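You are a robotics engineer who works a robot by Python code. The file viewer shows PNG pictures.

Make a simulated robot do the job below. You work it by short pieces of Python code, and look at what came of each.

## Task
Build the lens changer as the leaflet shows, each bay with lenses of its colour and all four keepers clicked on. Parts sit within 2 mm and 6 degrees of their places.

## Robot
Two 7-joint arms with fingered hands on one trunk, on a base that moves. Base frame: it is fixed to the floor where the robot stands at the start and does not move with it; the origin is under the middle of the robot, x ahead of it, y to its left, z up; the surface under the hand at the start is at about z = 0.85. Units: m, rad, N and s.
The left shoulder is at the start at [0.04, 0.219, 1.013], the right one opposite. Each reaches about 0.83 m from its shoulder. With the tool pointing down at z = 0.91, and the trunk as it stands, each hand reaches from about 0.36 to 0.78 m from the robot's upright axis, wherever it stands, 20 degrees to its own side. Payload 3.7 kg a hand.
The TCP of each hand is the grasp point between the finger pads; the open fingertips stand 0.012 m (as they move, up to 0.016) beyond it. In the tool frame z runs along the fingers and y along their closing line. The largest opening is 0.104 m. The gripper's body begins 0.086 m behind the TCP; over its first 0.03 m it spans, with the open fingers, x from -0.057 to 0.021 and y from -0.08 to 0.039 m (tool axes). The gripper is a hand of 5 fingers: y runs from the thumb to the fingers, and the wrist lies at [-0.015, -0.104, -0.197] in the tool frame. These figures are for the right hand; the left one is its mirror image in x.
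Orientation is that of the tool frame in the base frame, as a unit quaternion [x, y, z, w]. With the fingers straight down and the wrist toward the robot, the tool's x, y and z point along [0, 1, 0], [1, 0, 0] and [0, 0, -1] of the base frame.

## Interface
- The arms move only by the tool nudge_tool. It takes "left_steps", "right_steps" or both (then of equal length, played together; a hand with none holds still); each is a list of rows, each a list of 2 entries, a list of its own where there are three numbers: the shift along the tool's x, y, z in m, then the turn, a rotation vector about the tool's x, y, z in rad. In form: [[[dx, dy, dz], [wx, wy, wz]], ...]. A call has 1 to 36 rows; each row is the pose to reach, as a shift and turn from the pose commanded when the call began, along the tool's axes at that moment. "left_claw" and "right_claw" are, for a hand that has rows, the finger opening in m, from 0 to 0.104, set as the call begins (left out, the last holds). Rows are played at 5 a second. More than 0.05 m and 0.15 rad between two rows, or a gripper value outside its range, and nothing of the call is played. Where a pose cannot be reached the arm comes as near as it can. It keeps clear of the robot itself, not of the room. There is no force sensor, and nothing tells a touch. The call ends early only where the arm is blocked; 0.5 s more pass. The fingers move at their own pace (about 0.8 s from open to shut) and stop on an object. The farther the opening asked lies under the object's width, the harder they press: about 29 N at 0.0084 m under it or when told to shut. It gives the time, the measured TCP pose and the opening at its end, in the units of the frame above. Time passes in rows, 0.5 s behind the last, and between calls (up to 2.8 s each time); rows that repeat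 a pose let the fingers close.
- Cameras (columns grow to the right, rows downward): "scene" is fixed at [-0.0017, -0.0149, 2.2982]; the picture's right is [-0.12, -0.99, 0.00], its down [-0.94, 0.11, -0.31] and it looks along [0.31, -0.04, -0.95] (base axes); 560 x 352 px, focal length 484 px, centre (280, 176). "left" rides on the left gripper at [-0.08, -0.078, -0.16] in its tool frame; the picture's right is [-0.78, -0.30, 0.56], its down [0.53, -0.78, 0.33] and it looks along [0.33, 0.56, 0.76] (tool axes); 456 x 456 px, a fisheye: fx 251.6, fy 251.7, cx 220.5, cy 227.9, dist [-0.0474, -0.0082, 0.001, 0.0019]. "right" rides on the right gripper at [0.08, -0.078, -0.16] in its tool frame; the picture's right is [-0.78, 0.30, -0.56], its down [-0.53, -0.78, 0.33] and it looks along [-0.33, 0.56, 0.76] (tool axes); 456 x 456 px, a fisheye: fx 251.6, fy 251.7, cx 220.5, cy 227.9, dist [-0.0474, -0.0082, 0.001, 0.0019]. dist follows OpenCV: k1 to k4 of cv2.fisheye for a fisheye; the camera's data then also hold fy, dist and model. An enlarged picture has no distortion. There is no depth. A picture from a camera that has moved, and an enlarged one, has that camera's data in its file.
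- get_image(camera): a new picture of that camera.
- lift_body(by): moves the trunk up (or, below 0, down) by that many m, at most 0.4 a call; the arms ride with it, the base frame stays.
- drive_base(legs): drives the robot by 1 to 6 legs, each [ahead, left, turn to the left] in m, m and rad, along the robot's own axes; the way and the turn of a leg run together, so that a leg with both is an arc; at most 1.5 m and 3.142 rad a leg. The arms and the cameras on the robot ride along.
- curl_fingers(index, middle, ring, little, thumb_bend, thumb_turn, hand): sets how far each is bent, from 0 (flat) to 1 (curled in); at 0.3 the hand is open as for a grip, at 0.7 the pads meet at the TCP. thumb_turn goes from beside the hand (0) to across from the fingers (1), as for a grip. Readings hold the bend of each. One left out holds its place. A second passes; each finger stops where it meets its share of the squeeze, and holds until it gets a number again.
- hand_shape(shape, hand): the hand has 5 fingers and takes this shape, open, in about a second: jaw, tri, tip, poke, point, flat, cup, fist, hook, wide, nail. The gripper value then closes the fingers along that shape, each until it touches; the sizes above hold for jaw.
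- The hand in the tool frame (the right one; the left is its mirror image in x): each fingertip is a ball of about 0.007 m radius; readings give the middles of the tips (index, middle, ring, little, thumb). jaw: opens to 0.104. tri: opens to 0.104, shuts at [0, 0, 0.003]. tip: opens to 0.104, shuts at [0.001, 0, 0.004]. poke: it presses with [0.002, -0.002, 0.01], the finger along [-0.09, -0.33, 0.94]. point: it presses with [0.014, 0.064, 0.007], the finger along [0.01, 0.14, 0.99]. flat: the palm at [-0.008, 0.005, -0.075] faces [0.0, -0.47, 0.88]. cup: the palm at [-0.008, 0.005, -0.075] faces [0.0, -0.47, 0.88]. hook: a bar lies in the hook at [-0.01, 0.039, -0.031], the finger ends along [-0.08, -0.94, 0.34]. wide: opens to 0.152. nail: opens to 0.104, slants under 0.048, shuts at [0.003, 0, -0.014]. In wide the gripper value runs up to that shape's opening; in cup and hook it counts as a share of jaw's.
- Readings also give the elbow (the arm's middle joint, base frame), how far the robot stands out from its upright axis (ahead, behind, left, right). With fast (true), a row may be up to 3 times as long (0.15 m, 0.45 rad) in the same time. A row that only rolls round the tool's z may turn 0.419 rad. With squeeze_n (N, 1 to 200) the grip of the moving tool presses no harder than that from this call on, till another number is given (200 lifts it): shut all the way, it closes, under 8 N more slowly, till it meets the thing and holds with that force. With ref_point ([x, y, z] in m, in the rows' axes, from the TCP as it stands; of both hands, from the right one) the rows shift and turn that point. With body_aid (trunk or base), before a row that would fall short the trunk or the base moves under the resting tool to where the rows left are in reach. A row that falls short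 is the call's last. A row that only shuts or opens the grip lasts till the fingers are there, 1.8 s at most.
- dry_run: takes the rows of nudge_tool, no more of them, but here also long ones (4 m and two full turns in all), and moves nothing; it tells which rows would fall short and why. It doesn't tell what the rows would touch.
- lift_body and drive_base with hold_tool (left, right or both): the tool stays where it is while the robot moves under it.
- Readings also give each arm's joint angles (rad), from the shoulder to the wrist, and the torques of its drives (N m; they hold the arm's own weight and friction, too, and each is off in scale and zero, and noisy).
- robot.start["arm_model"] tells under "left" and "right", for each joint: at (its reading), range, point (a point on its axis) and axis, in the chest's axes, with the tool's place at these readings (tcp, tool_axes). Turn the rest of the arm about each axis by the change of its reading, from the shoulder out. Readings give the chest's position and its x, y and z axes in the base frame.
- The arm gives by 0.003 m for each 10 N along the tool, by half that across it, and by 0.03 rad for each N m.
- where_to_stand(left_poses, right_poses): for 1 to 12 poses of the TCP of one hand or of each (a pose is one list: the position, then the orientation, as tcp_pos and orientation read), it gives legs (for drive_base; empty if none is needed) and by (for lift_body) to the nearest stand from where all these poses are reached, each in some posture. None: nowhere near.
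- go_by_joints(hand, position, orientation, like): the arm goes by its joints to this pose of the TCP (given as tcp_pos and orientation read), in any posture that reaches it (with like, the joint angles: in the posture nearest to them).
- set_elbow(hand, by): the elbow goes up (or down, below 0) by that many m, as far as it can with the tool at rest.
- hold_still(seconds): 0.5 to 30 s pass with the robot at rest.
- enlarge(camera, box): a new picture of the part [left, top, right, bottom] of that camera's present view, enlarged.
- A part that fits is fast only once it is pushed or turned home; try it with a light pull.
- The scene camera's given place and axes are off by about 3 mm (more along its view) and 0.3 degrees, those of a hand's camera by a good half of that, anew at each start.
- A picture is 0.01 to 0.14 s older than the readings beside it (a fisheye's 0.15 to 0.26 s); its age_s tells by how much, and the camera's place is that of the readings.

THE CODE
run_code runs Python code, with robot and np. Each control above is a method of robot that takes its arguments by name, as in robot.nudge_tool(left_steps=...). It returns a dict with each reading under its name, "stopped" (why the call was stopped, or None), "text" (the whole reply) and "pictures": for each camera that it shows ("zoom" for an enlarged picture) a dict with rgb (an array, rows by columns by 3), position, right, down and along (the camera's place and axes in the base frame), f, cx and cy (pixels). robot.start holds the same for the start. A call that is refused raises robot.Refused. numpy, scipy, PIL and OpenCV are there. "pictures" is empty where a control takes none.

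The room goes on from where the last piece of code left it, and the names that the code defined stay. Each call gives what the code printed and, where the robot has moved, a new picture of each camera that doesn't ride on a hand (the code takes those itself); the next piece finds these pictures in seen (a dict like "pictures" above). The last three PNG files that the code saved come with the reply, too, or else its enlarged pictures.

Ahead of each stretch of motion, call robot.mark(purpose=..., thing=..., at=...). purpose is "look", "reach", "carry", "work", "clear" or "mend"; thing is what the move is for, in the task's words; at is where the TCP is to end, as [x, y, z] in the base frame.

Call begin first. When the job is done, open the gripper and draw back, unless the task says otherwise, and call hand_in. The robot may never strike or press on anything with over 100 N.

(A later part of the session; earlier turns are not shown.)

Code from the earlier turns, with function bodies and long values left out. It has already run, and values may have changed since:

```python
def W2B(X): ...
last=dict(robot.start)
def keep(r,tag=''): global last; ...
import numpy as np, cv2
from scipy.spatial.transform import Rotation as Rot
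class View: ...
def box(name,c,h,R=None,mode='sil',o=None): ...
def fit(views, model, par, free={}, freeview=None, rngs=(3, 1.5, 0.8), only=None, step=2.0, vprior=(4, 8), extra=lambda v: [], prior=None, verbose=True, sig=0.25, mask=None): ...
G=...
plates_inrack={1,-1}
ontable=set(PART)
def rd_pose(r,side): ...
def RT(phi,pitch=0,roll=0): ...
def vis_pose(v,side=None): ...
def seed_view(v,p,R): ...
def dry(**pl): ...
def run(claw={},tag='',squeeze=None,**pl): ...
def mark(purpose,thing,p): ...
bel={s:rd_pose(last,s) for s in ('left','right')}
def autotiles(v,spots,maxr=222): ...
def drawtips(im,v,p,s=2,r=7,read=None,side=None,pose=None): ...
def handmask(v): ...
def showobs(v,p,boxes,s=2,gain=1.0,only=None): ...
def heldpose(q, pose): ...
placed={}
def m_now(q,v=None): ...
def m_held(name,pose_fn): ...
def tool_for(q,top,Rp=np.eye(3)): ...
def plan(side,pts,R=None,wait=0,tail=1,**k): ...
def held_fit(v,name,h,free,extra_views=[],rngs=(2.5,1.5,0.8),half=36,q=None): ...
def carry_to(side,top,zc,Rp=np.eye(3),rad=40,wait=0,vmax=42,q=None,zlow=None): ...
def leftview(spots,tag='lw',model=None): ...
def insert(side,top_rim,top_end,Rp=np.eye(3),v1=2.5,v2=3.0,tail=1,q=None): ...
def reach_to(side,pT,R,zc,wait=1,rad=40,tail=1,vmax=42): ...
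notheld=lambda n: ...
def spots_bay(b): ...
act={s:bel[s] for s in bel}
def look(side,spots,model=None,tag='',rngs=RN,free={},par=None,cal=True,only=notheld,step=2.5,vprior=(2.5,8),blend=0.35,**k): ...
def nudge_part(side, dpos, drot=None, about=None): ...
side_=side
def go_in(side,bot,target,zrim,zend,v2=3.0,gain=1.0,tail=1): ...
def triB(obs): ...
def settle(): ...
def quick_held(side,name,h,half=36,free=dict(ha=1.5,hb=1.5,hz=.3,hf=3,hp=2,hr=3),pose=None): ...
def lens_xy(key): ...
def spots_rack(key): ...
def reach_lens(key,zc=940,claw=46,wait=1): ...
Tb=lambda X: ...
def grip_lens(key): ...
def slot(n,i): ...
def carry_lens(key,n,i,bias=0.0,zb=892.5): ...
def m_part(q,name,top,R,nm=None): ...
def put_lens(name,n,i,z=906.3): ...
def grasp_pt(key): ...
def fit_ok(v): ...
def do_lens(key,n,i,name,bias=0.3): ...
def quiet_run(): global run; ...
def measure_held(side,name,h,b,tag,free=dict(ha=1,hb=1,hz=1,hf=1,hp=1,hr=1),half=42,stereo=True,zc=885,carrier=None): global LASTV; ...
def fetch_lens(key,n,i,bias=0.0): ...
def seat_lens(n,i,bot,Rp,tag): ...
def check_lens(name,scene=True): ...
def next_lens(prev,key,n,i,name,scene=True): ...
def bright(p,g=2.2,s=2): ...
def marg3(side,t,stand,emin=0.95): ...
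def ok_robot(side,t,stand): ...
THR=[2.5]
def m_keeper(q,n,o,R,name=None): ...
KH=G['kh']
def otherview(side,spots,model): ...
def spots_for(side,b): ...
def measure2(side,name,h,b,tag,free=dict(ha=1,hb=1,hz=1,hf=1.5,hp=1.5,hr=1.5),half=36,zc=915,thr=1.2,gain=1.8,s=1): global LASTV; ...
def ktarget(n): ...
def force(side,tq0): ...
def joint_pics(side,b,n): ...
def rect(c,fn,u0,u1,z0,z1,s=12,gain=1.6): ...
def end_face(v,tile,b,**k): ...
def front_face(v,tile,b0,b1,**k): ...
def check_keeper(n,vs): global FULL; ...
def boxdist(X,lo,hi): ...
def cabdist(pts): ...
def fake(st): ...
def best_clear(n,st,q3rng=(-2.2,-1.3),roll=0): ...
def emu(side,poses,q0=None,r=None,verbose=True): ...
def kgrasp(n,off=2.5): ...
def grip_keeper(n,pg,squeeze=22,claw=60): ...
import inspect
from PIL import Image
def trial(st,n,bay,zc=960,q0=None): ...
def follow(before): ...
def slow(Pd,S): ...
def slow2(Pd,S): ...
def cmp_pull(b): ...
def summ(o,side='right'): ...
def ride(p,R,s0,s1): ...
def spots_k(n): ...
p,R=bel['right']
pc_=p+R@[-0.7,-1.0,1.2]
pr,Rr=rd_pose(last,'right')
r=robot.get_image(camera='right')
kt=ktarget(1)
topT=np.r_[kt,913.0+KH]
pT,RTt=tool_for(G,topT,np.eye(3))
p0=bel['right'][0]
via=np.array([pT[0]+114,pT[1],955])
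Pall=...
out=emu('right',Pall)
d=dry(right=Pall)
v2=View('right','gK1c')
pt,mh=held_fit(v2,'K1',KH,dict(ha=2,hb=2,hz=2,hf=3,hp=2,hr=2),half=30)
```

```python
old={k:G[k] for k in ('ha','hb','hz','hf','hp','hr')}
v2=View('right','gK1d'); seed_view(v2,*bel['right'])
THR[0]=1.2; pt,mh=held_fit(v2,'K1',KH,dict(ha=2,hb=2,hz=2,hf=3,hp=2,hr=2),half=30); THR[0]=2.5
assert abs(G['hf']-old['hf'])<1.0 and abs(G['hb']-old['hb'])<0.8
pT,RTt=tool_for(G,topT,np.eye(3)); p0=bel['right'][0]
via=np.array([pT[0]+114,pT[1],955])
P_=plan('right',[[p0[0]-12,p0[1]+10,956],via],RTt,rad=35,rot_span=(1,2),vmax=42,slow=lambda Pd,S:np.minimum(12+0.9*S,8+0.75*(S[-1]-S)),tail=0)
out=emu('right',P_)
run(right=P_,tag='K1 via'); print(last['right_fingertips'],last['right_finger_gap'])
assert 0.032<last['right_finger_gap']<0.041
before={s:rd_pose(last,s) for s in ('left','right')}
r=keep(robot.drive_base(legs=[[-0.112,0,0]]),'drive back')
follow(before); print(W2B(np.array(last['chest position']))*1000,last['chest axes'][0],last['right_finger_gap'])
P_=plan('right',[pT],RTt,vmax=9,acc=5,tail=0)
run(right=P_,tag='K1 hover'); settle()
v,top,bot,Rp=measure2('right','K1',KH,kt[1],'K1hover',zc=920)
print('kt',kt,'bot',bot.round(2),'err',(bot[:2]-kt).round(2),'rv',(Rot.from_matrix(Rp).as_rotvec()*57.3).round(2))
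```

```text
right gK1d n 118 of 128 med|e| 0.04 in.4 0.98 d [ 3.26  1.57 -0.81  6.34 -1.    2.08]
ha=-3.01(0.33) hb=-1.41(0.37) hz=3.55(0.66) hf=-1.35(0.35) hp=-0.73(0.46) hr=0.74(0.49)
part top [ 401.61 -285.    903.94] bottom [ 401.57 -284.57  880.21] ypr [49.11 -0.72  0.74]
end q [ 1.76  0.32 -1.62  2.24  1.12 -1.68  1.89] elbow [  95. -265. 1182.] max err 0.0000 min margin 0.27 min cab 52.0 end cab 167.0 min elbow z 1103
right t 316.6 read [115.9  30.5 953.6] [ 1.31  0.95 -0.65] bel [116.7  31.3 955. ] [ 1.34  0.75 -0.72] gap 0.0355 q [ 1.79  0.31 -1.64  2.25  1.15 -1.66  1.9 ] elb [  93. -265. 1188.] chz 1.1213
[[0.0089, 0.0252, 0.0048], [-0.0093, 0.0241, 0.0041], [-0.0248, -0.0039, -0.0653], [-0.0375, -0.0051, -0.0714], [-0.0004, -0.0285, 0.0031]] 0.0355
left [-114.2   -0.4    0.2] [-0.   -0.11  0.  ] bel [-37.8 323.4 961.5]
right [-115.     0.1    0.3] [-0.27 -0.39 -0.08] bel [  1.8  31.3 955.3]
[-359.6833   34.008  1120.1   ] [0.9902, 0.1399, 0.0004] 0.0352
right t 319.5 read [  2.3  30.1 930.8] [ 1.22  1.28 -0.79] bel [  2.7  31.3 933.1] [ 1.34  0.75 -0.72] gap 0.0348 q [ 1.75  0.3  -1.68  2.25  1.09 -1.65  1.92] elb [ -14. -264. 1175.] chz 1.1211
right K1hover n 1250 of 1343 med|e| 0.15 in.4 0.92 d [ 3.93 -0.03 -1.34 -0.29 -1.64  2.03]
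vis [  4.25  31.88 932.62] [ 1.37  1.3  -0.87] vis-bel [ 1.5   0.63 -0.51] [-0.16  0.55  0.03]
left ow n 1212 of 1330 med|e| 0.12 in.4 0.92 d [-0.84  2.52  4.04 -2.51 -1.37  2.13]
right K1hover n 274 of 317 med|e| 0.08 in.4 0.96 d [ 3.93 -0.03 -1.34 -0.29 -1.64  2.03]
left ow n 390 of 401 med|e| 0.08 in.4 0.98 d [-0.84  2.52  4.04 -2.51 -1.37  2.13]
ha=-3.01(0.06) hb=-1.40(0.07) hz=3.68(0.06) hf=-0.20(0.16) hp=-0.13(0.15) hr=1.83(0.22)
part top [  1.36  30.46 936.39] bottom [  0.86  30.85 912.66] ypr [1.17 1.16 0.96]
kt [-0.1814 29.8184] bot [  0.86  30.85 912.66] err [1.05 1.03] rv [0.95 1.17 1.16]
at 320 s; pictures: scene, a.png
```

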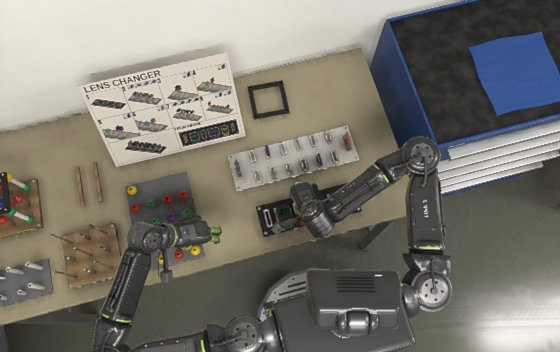

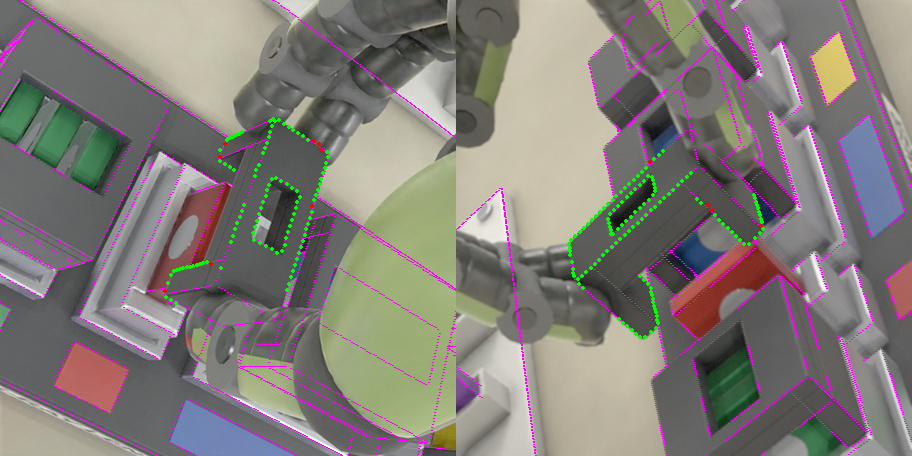

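```python
print(G['Lr0A'],G['Lr0B'],G['C1A'],G['C1B'],G['C1F'],G['Lw'])
tq0=np.array(last['right_joint torques'])
P_=go_in('right',bot,kt,908.5,888.8,v2=4,tail=0,gain=.9)
mark('carry','keeper for the red bay',P_[-1][0])
run(right=P_,tag='K1 in'); settle(); pc=bel['right'][0].copy()
print('F',force('right',tq0),last['right_fingertips'])
v,top,bot,Rp=measure2('right','K1',KH,kt[1],'K1in',zc=905)
defl=act['right'][0][2]-pc[2]
print('top',top.round(2),'bot',bot.round(2),'err',(bot[:2]-kt).round(2),'rv',(Rot.from_matrix(Rp).as_rotvec()*57.3).round(2),'defl',defl)
```

```text
-0.36282667222582904 29.936771697509432 0 29.7 0.3 14.95
right t 322.3 read [  1.9  30.1 907. ] [ 1.15  1.2  -0.72] bel [  3.3  30.9 908.8] [ 1.35  0.94 -0.77] gap 0.0366 q [ 1.7   0.3  -1.73  2.26  1.01 -1.64  1.95] elb [ -14. -266. 1158.] chz 1.1211
F [-1.6  0.2 -1.7] [[0.0086, 0.0245, 0.0038], [-0.0089, 0.0238, 0.0037], [-0.0248, -0.0039, -0.0653], [-0.0375, -0.0051, -0.0714], [0.0002, -0.0283, 0.0029]]
right K1in n 1126 of 1240 med|e| 0.11 in.4 0.94 d [ 4.09 -1.52 -0.95  0.89 -0.03  2.49]
vis [  3.55  30.57 909.36] [ 1.33  1.19 -0.81] vis-bel [ 0.24 -0.38  0.6 ] [-0.04  0.25 -0.02]
left ow n 1046 of 1162 med|e| 0.09 in.4 0.96 d [-0.72  2.45  4.   -2.58 -1.02  2.55]
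right K1in n 351 of 365 med|e| 0.11 in.4 0.97 d [ 4.09 -1.52 -0.95  0.89 -0.03  2.49]
left ow n 266 of 285 med|e| 0.08 in.4 0.99 d [-0.72  2.45  4.   -2.58 -1.02  2.55]
ha=-3.26(0.06) hb=-1.31(0.06) hz=4.28(0.07) hf=-2.27(0.21) hp=-0.51(0.21) hr=1.41(0.21)
part top [  0.4   29.24 913.72] bottom [  0.14  29.48 889.99] ypr [-0.93  0.64  0.56]
top [  0.4   29.24 913.72] bot [  0.14  29.48 889.99] err [ 0.32 -0.34] rv [ 0.56  0.64 -0.93] defl 0.5978367788007972
at 323 s; pictures: scene, a.png
```

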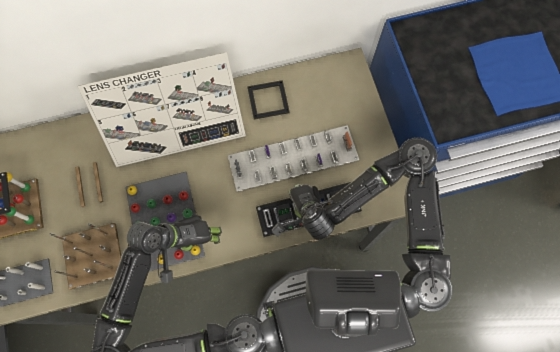

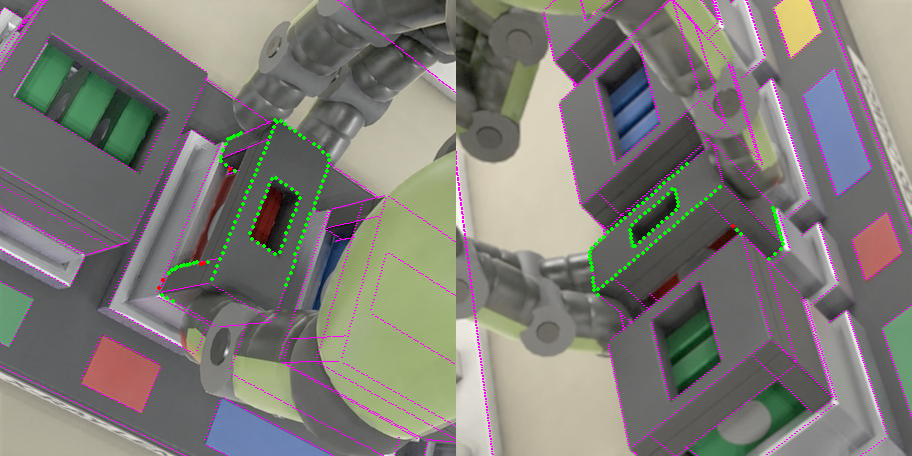

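```python
p0,R0=bel['right']; pc=p0+[0,0,-defl-6.8]
mark('work','keeper for the red bay',p0+[0,0,-1.0])
P_=[(p0+[0,0,-z],R0) for z in (2.2,4.4,6.0,6.8)]
run(right=P_,tag='K1 press'); settle()
print('F',force('right',tq0),last['right_fingertips'])
v,top,bot,Rp=measure2('right','K1',KH,kt[1],'K1press',zc=905)
defl=act['right'][0][2]-pc[2]
print('top',top.round(2),'bot',bot.round(2),'err',(bot[:2]-kt).round(2),'rv',(Rot.from_matrix(Rp).as_rotvec()*57.3).round(2),'defl',defl)
```

```text
right t 323.8 read [  1.5  29.9 907.1] [ 1.15  1.02 -0.57] bel [  3.5  30.6 902.6] [ 1.34  1.03 -0.78] gap 0.0353 q [ 1.7   0.3  -1.74  2.25  1.   -1.64  1.95] elb [ -13. -263. 1156.] chz 1.1202
F [  0.8  -0.  -14.1] [[0.0104, 0.0235, 0.0042], [-0.0077, 0.0242, 0.0028], [-0.0248, -0.0039, -0.0653], [-0.0375, -0.0051, -0.0714], [0.0002, -0.0283, 0.0029]]
right K1press n 1156 of 1270 med|e| 0.09 in.4 0.94 d [ 2.84 -0.18 -1.37 -0.79  0.9  -0.79]
vis [  3.55  31.01 908.44] [ 1.29  0.94 -0.65] vis-bel [0.   0.44 5.88] [ 0.14 -0.09 -0.06]
left ow n 1045 of 1152 med|e| 0.10 in.4 0.95 d [ 0.22  2.65  2.7  -2.87 -1.68  1.2 ]
right K1press n 358 of 369 med|e| 0.08 in.4 0.95 d [ 2.84 -0.18 -1.37 -0.79  0.9  -0.79]
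left ow n 303 of 314 med|e| 0.08 in.4 0.98 d [ 0.22  2.65  2.7  -2.87 -1.68  1.2 ]
ha=-3.64(0.06) hb=-1.20(0.06) hz=4.88(0.06) hf=-1.65(0.20) hp=-0.72(0.21) hr=0.65(0.20)
part top [  0.02  29.78 913.39] bottom [ -0.06  29.77 889.65] ypr [-0.35  0.2  -0.02]
top [  0.02  29.78 913.39] bot [ -0.06  29.77 889.65] err [ 0.12 -0.05] rv [-0.02  0.2  -0.35] defl 6.473167234986022
at 324 s; pictures: scene, a.png
```

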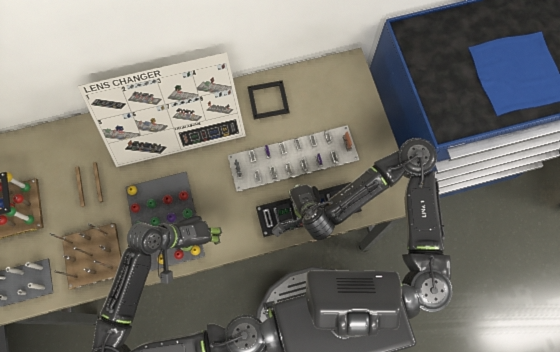

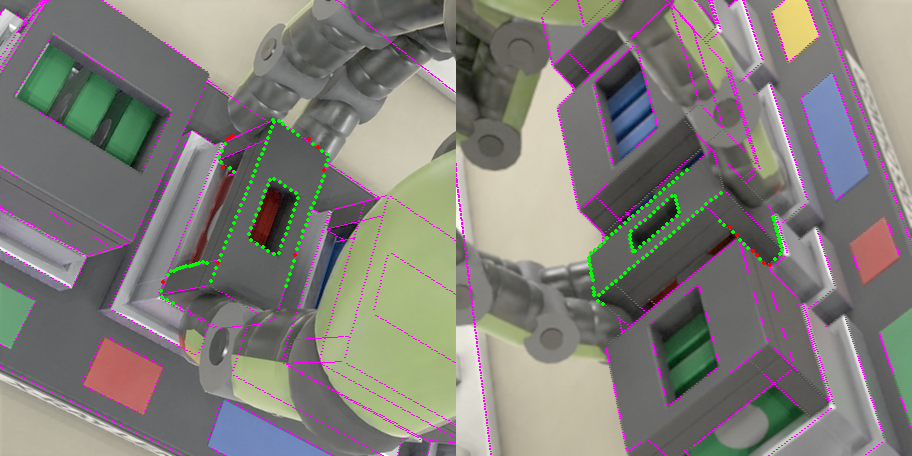

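```python
p0,R0=bel['right']
mark('work','keeper for the red bay',p0+[0,0,4.5])
P_=[(p0+[0,0,z],R0) for z in (-0.8,1.5,5,8,10,11)]
run(right=P_,tag='K1 pull'); settle()
print('F',force('right',tq0),last['right_fingertips'])
vb=LASTV
v,top,bot,Rp=measure2('right','K1',KH,kt[1],'K1pull',zc=905,free=dict(ha=1,hb=1,hz=1.5,hf=1.5,hp=1.5,hr=1.5))
print('top',top.round(2),'bot',bot.round(2))
cmp_pull(kt[1]+8.9)
```

```text
right t 325.9 read [  1.6  28.9 910.9] [ 1.14  1.37 -0.86] bel [  3.6  31.  919.4] [ 1.33  1.   -0.74] gap 0.0348 q [ 1.7   0.3  -1.72  2.26  1.02 -1.64  1.94] elb [ -14. -262. 1159.] chz 1.1212
F [-0.8  0.6  0.6] [[0.0091, 0.0254, 0.0043], [-0.0094, 0.0248, 0.004], [-0.0248, -0.0039, -0.0653], [-0.0375, -0.0051, -0.0714], [0.0002, -0.0283, 0.0029]]
right K1pull n 1083 of 1224 med|e| 0.10 in.4 0.96 d [ 4.29  0.63 -0.93  0.97  0.25  0.47]
vis [  3.62  29.73 912.21] [ 1.33  1.27 -0.82] vis-bel [ 0.07 -1.27 -7.23] [-0.09  0.27  0.01]
left ow n 1006 of 1139 med|e| 0.09 in.4 0.96 d [-0.44  2.28  3.35 -2.35 -2.01  1.81]
right K1pull n 333 of 348 med|e| 0.11 in.4 0.98 d [ 4.29  0.63 -0.93  0.97  0.25  0.47]
left ow n 269 of 294 med|e| 0.08 in.4 0.99 d [-0.44  2.28  3.35 -2.35 -2.01  1.81]
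ha=-2.94(0.06) hb=-1.36(0.07) hz=3.71(0.07) hf=-1.99(0.21) hp=0.00(0.20) hr=2.77(0.21)
part top [  0.8   28.36 916.01] bottom [  0.3   29.15 892.29] ypr [-0.65  1.24  1.91]
top [  0.8   28.36 916.01] bot [  0.3   29.15 892.29]
at 326 s; pictures: scene, a.png, b.png
```

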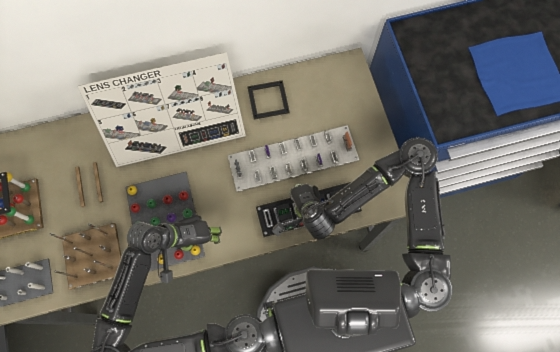

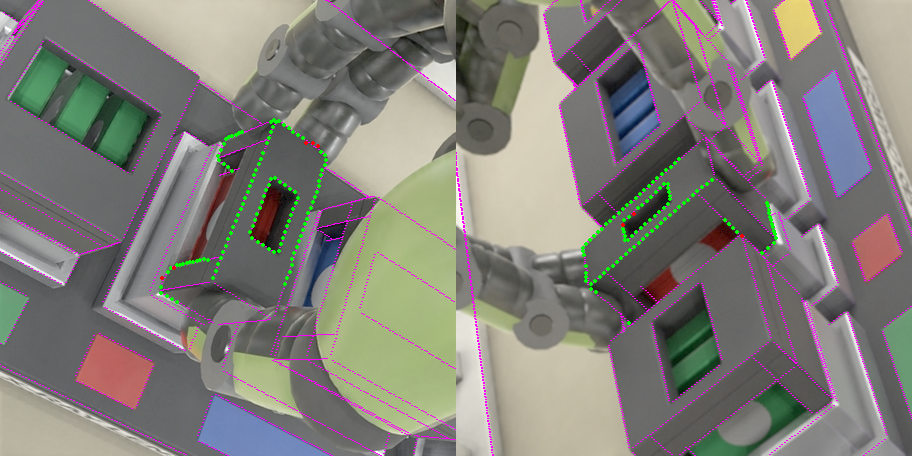

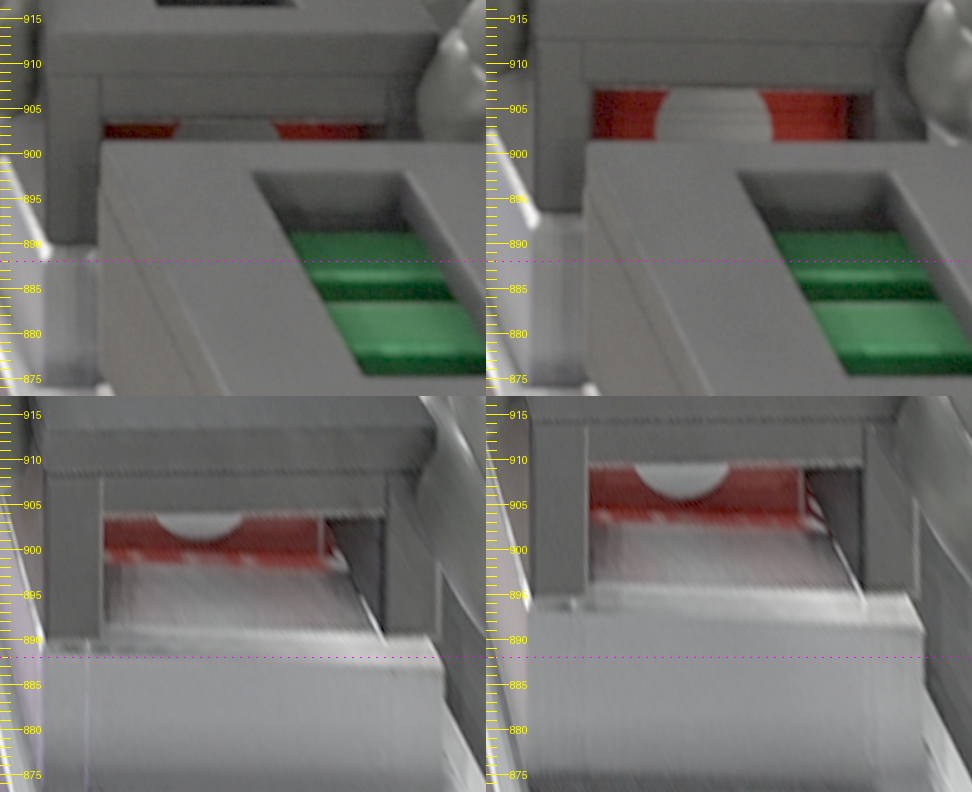

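```python
p0,R0=bel['right']
pe=p0+[-0.3,0.8,-4.4]
mark('work','keeper for the red bay',pe)
run(right=[(p0+(pe-p0)*x,R0) for x in (.4,.8,1.0)],tag='K1 back')
print('F',force('right',tq0))
p0,R0=bel['right']
pT=np.array([p0[0]+12,p0[1]-14,958])
mark('clear','keeper for the red bay',pT)
run(right=plan('right',[[p0[0],p0[1],945],pT],wait=2,rad=10,vmax=20,acc=8,tail=0),claw={'right':60},tag='K1 release')
placed['K1']=1; G.update(K1A=0,K1B=29.7,K1Z=913.5,K1F=0,K1P=0,K1R=0)
import types
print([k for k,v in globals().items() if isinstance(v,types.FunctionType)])
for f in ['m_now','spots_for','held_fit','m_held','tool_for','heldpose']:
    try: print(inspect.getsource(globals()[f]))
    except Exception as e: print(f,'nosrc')
```

```text
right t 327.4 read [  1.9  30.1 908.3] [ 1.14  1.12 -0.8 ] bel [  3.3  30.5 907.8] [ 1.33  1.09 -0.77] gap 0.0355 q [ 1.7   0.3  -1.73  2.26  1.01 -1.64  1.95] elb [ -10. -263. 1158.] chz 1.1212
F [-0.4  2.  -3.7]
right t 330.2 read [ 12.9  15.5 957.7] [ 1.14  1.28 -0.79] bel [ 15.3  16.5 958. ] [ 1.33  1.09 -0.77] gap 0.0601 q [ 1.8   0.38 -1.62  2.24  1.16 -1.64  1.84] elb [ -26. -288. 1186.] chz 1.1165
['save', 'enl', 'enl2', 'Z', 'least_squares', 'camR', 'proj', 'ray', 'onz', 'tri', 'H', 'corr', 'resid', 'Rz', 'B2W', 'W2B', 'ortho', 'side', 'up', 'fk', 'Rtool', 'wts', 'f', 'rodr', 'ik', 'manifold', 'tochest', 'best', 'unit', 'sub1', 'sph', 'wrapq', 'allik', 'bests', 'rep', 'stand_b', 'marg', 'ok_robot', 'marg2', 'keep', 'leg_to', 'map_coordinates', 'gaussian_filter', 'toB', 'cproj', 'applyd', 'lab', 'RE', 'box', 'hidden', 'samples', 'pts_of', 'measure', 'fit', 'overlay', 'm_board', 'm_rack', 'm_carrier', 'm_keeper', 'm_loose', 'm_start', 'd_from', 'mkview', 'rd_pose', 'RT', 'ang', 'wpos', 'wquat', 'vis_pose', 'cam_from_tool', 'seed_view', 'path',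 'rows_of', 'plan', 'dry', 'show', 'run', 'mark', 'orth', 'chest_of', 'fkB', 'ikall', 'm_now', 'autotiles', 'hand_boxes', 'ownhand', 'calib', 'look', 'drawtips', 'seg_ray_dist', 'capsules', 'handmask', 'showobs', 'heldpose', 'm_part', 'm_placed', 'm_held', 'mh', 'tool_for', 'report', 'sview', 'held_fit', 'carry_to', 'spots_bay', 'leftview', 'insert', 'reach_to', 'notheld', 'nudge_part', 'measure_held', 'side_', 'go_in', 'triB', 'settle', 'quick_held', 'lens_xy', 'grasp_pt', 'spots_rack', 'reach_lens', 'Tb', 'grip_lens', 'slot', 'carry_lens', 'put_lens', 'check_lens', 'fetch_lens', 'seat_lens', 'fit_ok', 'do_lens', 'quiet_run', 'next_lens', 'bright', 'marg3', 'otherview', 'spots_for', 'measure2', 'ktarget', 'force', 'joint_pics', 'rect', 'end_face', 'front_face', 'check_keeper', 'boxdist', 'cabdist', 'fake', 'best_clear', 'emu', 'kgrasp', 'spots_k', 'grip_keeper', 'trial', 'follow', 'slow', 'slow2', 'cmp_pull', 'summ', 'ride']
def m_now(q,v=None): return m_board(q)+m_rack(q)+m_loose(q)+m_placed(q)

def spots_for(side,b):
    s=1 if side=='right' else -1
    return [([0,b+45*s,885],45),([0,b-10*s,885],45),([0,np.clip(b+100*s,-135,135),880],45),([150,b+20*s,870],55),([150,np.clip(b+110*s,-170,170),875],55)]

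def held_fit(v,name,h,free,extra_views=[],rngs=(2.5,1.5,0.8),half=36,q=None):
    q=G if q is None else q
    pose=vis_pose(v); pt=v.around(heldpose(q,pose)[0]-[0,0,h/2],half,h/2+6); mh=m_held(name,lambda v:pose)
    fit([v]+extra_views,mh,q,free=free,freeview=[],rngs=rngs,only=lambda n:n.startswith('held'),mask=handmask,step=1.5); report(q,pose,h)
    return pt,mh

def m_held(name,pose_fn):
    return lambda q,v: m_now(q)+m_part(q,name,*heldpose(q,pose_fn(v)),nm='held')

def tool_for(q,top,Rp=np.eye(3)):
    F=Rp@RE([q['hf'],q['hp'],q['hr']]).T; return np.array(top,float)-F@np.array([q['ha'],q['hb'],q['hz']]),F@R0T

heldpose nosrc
at 330 s; pictures: scene
```

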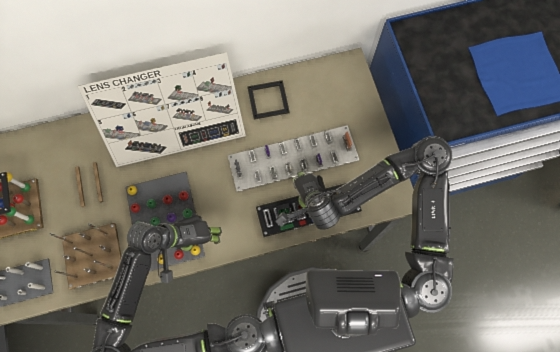

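```python
z=robot.enlarge(camera='scene',box=[155,75,255,165])['pictures']['zoom']['rgb']
Image.fromarray(z).resize((z.shape[1]*2,z.shape[0]*2),Image.LANCZOS).save('a.png')
vl=View('left','slotL'); seed_view(vl,*bel['left']); vl.others=['right']
autotiles(vl,[([0,128,880],36),([0,60,890],50),([175,178,885],45),([140,0,880],55)])
fit([vl],m_now,G,rngs=(4,2,1.2,.7),mask=handmask,only=notheld,vprior=(2,5),step=3)
print(vis_pose(vl)[0],bel['left'][0])
side_(*[showobs(vl,t,m_now(G),1,gain=1.5) for t in vl.tiles[:3]]).save('b.png')
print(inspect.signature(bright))
t=vl.tiles[0]; print(type(t), t.keys() if hasattr(t,'keys') else dir(t))
```

```text
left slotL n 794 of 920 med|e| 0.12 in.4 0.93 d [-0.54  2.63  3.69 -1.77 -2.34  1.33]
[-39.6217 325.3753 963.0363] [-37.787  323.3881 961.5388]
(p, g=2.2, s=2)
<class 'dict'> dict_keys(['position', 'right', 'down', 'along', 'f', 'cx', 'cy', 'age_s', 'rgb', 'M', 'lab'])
at 330 s; pictures: a.png, b.png
```

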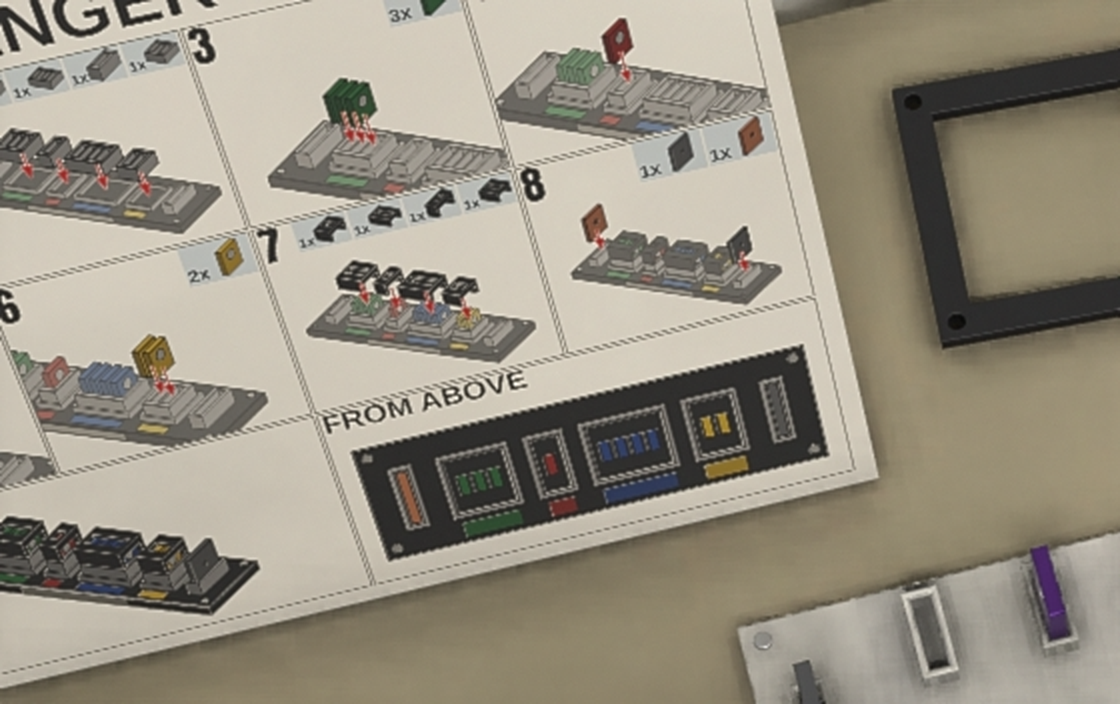

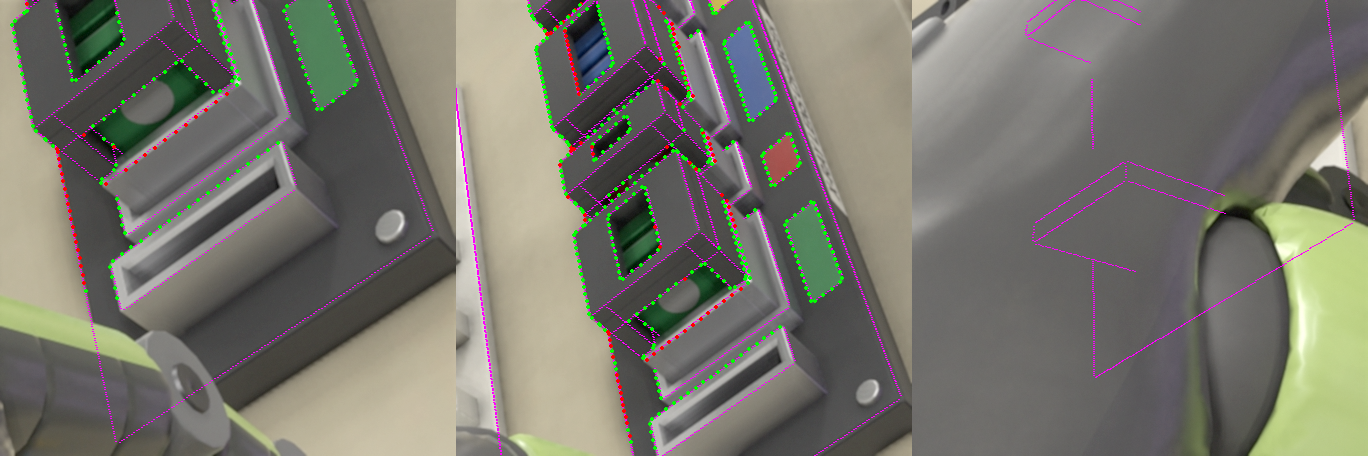

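```python
PH=G['zp']-G['zr']
pgo=np.array([G['ra']+3.0,G['rb']-G['pb']+0.2,G['zp']-3.0])
mark('reach','orange end plate',pgo)
r=keep(robot.hand_shape(shape='tip',hand='right'),'R tip')
P_=plan('right',[[pgo[0]-8,pgo[1]+8,955],pgo+[0,0,20]],RT(0),rad=25,slow=slow,vmax=42,tail=0)
out=emu('right',P_); d=dry(right=P_+[(pgo,RT(0))]); assert 'every row' in d['text']
run(right=P_,claw={'right':60},tag='R above orange'); settle()
sp=[([175,-178,885],40),([175,-110,880],55),([140,-150,870],40),([0,-110,890],50),([190,-30,880],60)]
v=look('right',sp,tag='aPo')
side_(*[showobs(v,t,m_now(G),1,gain=1.4) for t in v.tiles[:3]]).save('a.png')
drawtips(showobs(v,v.tiles[0],m_now(G),2,gain=1.4),v,v.tiles[0],2).save('b.png')
```

```text
end q [ 1.69  0.91 -1.71  1.87  1.06 -1.16  1.1 ] elbow [-111. -421. 1142.] max err 0.0000 min margin 0.27 min cab 141.0 end cab 141.0 min elbow z 1142
dry: every row is in reach
right fingertips at the last pose, as now bent (base frame): [[0.6, -0.28, 0.903], [0.539, -0.299, 0.952], [0.538, -0.315, 0.961], [0.539, -0.326, 0.967], [0.483, -0.297, 0.903]]
right t 335.0 read [ 176.3 -177.8  924.9] [0.17 0.07 0.09] bel [ 178.  -177.7  926. ] [ 0.  0. -0.] gap 0.06 q [ 1.7   0.9  -1.73  1.89  1.06 -1.16  1.12] elb [-110. -425. 1142.] chz 1.1204
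right aPo n 393 of 394 med|e| 0.07 in.4 0.99 d [ 3.06 -0.82  0.1  -0.13 -3.43  2.1 ]
vis [ 177.45 -177.19  926.13] [0.32 0.13 0.01] vis-bel [-0.51  0.55  0.14] [0.01 0.13 0.32]
at 336 s; pictures: scene, a.png, b.png
```

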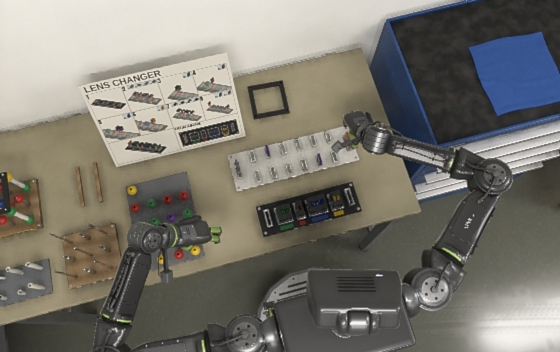

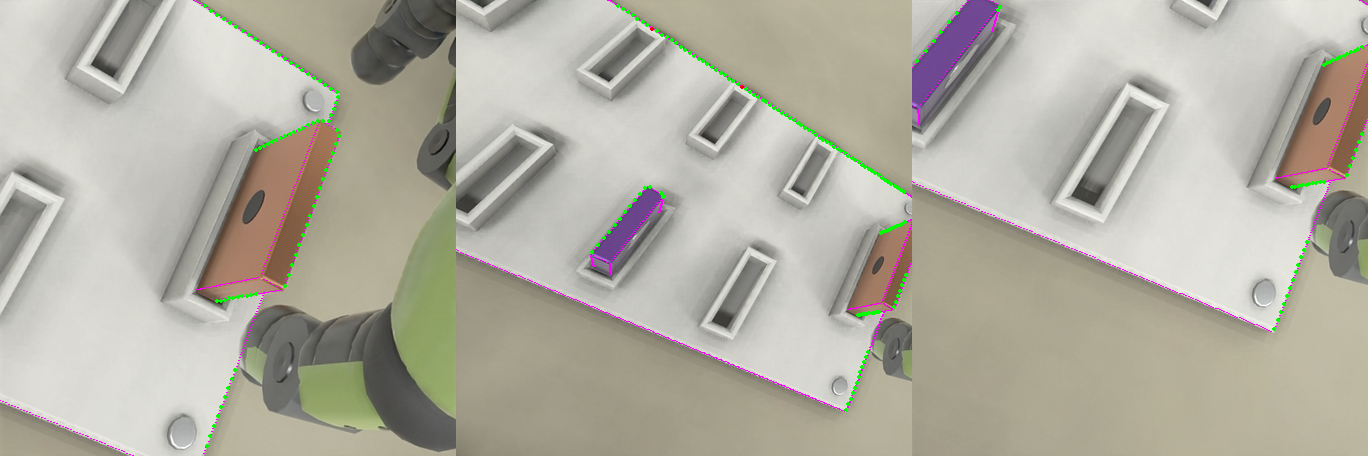

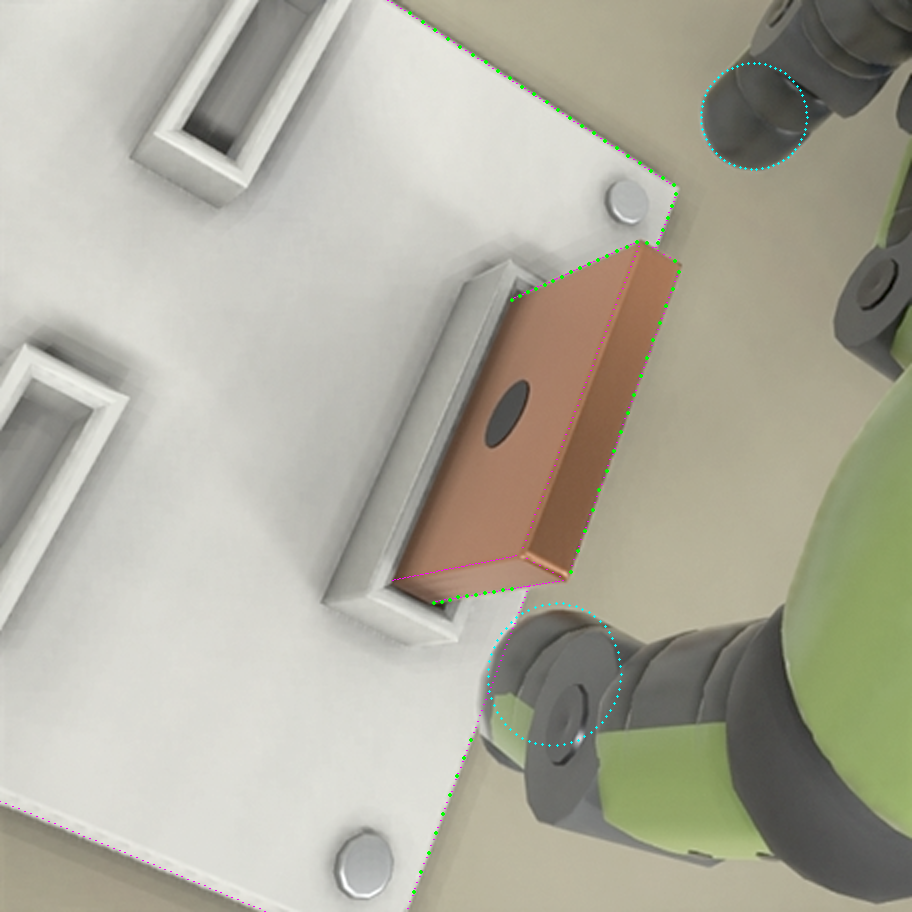

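```python
r=run(right=plan('right',[pgo],vmax=8,acc=5,tail=0),claw={'right':58},tag='R at orange')
r=run(right=[bel['right']],claw={'right':0},squeeze=8,tag='R grip orange'); print(r['right_fingertips'],r['right_finger_gap'])
plates_inrack.discard(-1) if isinstance(plates_inrack,set) else plates_inrack.remove(-1) if isinstance(plates_inrack,list) else plates_inrack.pop(-1)
print(plates_inrack)
G.update(ha=-2.8,hb=0,hz=3,hf=0,hp=0,hr=0)
v=look('right',sp[1:],tag='gPo',model=m_held('P',vis_pose))
G['hz']=G['zp']-act['right'][0][2]
THR[0]=1.5; pt,mh=held_fit(v,'P',PH,dict(ha=2,hb=2,hz=.5,hf=3,hp=1,hr=1),half=34); THR[0]=2.5
drawtips(showobs(v,pt,mh(G,v),2,gain=1.3),v,pt,2).save('b.png')
```

```text
right t 336.6 read [ 176.5 -177.3  903. ] [0.01 0.24 0.1 ] bel [ 178.  -177.7  906. ] [0.11 0.05 0.  ] gap 0.0586 q [ 1.66  0.9  -1.74  1.88  1.01 -1.13  1.14] elb [-106. -423. 1134.] chz 1.1204
right t 337.9 read [ 176.4 -177.2  903.1] [0.01 0.24 0.1 ] bel [ 178.  -177.7  906. ] [0.11 0.05 0.  ] gap 0.0412 q [ 1.66  0.9  -1.74  1.88  1.01 -1.13  1.14] elb [-108. -426. 1135.] chz 1.1204
[[0.0003, 0.0251, 0.004], [-0.0097, -0.0042, -0.0489], [-0.0251, -0.0065, -0.0565], [-0.0357, -0.0083, -0.0639], [-0.0001, -0.0305, 0.0026]] 0.0412
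{1}
right gPo n 271 of 278 med|e| 0.08 in.4 0.98 d [ 4.38  0.51 -0.7   1.72 -2.47  0.22]
vis [ 178.06 -177.35  906.26] [ 0.32  0.13 -0.01] vis-bel [0.1  0.39 0.28] [-0.02  0.09  0.21]
right gPo n 171 of 173 med|e| 0.12 in.4 0.88 d [ 4.38  0.51 -0.7   1.72 -2.47  0.22]
ha=-3.76(0.28) hb=-1.10(0.23) hz=2.62(0.44) hf=0.37(0.38) hp=0.31(0.71) hr=0.79(0.61)
part top [ 174.31 -178.47  908.89] bottom [ 173.92 -177.79  858.44] ypr [0.69 0.44 0.78]
at 338 s; pictures: scene, b.png
```

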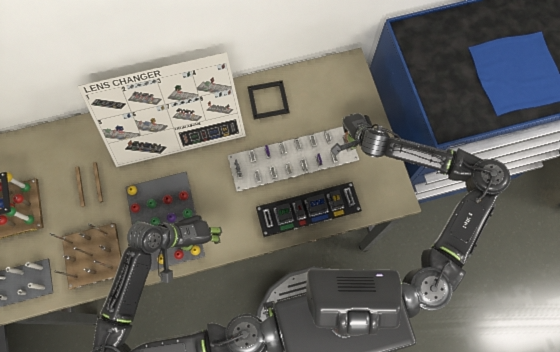

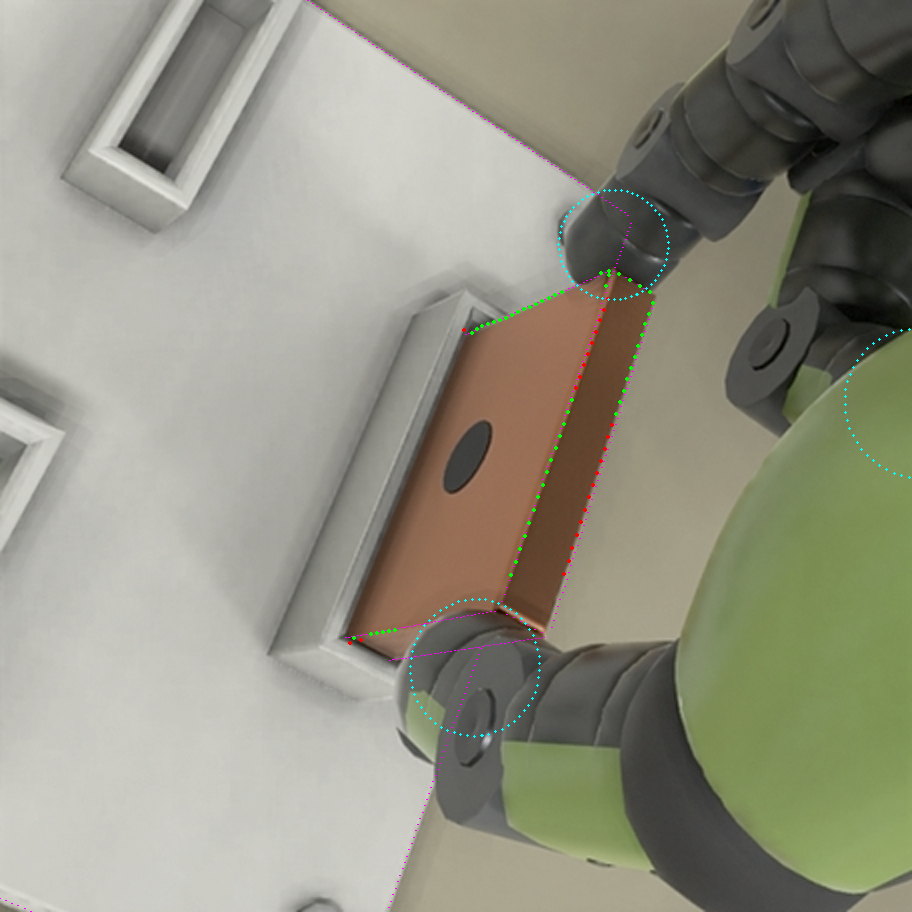

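```python
G.update(ha=-3.3,hb=-0.6,hz=2.6,hf=0,hp=0,hr=0)
st_=np.array([0,G['be']]); pT,RTt=tool_for(G,[0,G['be'],890.5+PH]); p0=bel['right'][0]
def slow3(Pd,S): return np.minimum(5+0.8*S,5+0.7*(S[-1]-S))
P_=plan('right',[[p0[0],p0[1],984],[pT[0],pT[1],980],pT],RTt,rad=[45,28],rot_span=(1,2),slow=slow3,tail=0)
out=emu('right',P_); print([p.round(0).tolist() for p,_ in P_])
d=dry(right=P_); assert 'every row' in d['text']
mark('carry','orange end plate',[3,G['be'],915])
run(right=P_,tag='R orange over slot'); settle(); print(last['right_fingertips'][0],last['right_fingertips'][4],last['right_finger_gap'])
v,top,bot,Rp=measure2('right','P',PH,G['be'],'Pohover',zc=912,free=dict(ha=1.5,hb=1.5,hz=1.5,hf=3,hp=3,hr=4),half=42,thr=1.5,gain=1.4)
print('bot',bot.round(2),'err',(bot[:2]-st_).round(2),'rv',(Rot.from_matrix(Rp).as_rotvec()*57.3).round(2))
```

```text
end q [ 1.78 -0.02 -1.67  1.97  1.13 -1.66  1.99] elbow [  -8. -160. 1185.] max err 0.0000 min margin 0.32 min cab 134.0 end cab 246.0 min elbow z 1139
[[178.0, -177.0, 913.0], [178.0, -177.0, 928.0], [177.0, -176.0, 955.0], [171.0, -165.0, 975.0], [159.0, -144.0, 983.0], [141.0, -112.0, 983.0], [120.0, -75.0, 983.0], [99.0, -39.0, 982.0], [78.0, -2.0, 982.0], [57.0, 34.0, 981.0], [37.0, 70.0, 981.0], [19.0, 101.0, 980.0], [8.0, 121.0, 974.0], [3.0, 129.0, 956.0], [3.0, 129.0, 944.0], [3.0, 129.0, 938.0]]
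dry: every row is in reach
right fingertips at the last pose, as now bent (base frame): [[0.351, -0.007, 0.934], [0.324, -0.021, 0.987], [0.323, -0.037, 0.994], [0.323, -0.048, 1.001], [0.297, -0.015, 0.935]]
right t 342.0 read [  3.1 127.4 936.2] [0.17 0.14 0.33] bel [  3.3 128.7 938.4] [ 0.  0. -0.] gap 0.039 q [ 1.77 -0.01 -1.67  1.98  1.12 -1.66  2.  ] elb [  -9. -165. 1182.] chz 1.1204
[0.0003, 0.0251, 0.004] [-0.0017, -0.029, 0.0033] 0.039
right Pohover n 361 of 404 med|e| 0.08 in.4 0.98 d [ 5.13  1.53 -0.24 -2.78  2.53 -1.75]
vis [  5.53 129.85 939.  ] [0.04 0.27 0.16] vis-bel [2.23 1.12 0.64] [0.16 0.27 0.04]
left ow n 617 of 710 med|e| 0.09 in.4 0.95 d [-0.63  2.96  4.07 -1.94 -0.66  2.65]
right Pohover n 504 of 504 med|e| 0.15 in.4 0.88 d [ 5.13  1.53 -0.24 -2.78  2.53 -1.75]
left ow n 399 of 399 med|e| 0.21 in.4 0.81 d [-0.63  2.96  4.07 -1.94 -0.66  2.65]
ha=-3.39(0.09) hb=-1.25(0.09) hz=2.55(0.09) hf=1.18(0.13) hp=-1.44(0.14) hr=0.12(0.09)
part top [  2.16 128.59 941.56] bottom [  3.19 128.86 891.11] ypr [ 1.22 -1.18  0.28]
bot [  3.19 128.86 891.11] err [3.19 0.73] rv [ 0.29 -1.17  1.23]
at 343 s; pictures: scene, a.png
```

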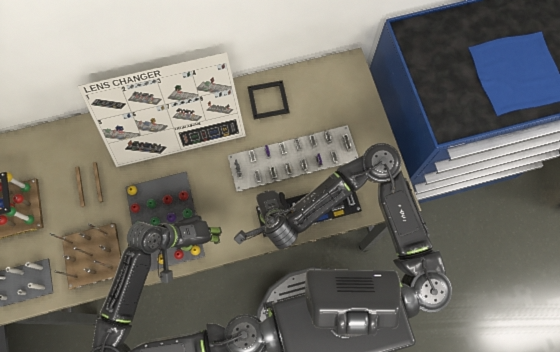

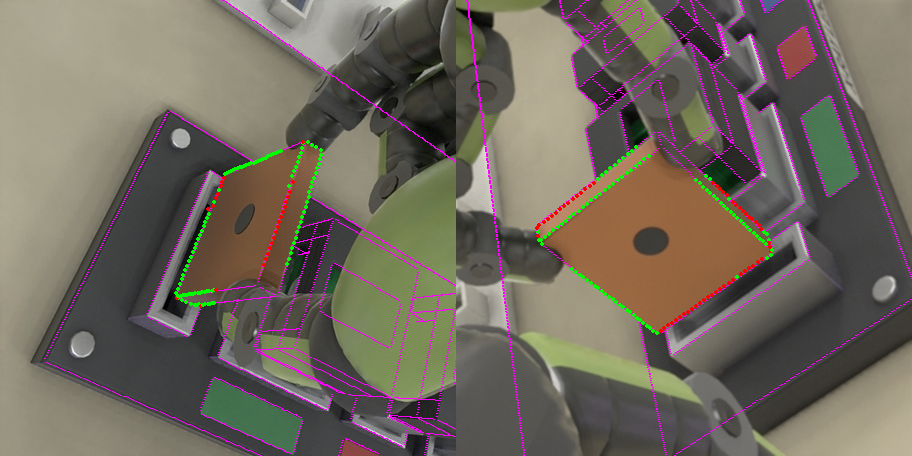

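```python
_m_part_old=m_part
def m_part(q,name,top,R,nm=None):
    if name[0]=='P': return [box(nm or name,[0,0,-q['Ph']/2],[q['Pw'],q['Pt'],q['Ph']/2],R,'all' if nm=='held' else 'sil',top)]
    return _m_part_old(q,name,top,R,nm)
G.update(Ph=PH,Pw=G['pw'],Pt=G['pt'])
v,ev,mh=LASTV; THR[0]=1.5
fit([v]+ev,mh,G,free=dict(ha=1.5,hb=1.5,hz=1.5,hf=3,hp=3,hr=4,Ph=2,Pw=.5,Pt=.5),freeview=[],rngs=(1.5,1,.7),only=lambda n:n.startswith('held'),mask=handmask,step=1.5); THR[0]=2.5
PH=G['Ph']; top,Rp=heldpose(G,act['right']); bot=top-Rp@[0,0,PH]
print('top',top.round(2),'bot',bot.round(2),'rv',(Rot.from_matrix(Rp).as_rotvec()*57.3).round(2))
side_(showobs(v,v.tiles[-1],mh(G,v),2,gain=1.3),showobs(ev[0],ev[0].tiles[0],mh(G,ev[0]),2,gain=1.3)).save('a.png')
```

```text
right Pohover n 494 of 494 med|e| 0.10 in.4 0.97 d [ 5.13  1.53 -0.24 -2.78  2.53 -1.75]
left ow n 392 of 392 med|e| 0.08 in.4 1.00 d [-0.63  2.96  4.07 -1.94 -0.66  2.65]
ha=-2.87(0.09) hb=-1.80(0.07) hz=1.94(0.08) hf=0.35(0.16) hp=-0.59(0.16) hr=1.45(0.12) Ph=49.05(0.14) Pw=22.11(0.04) Pt=3.17(0.03)
top [  2.67 128.04 940.95] bot [  2.94 129.42 891.93] rv [ 1.61 -0.32  0.4 ]
at 343 s; pictures: a.png
```

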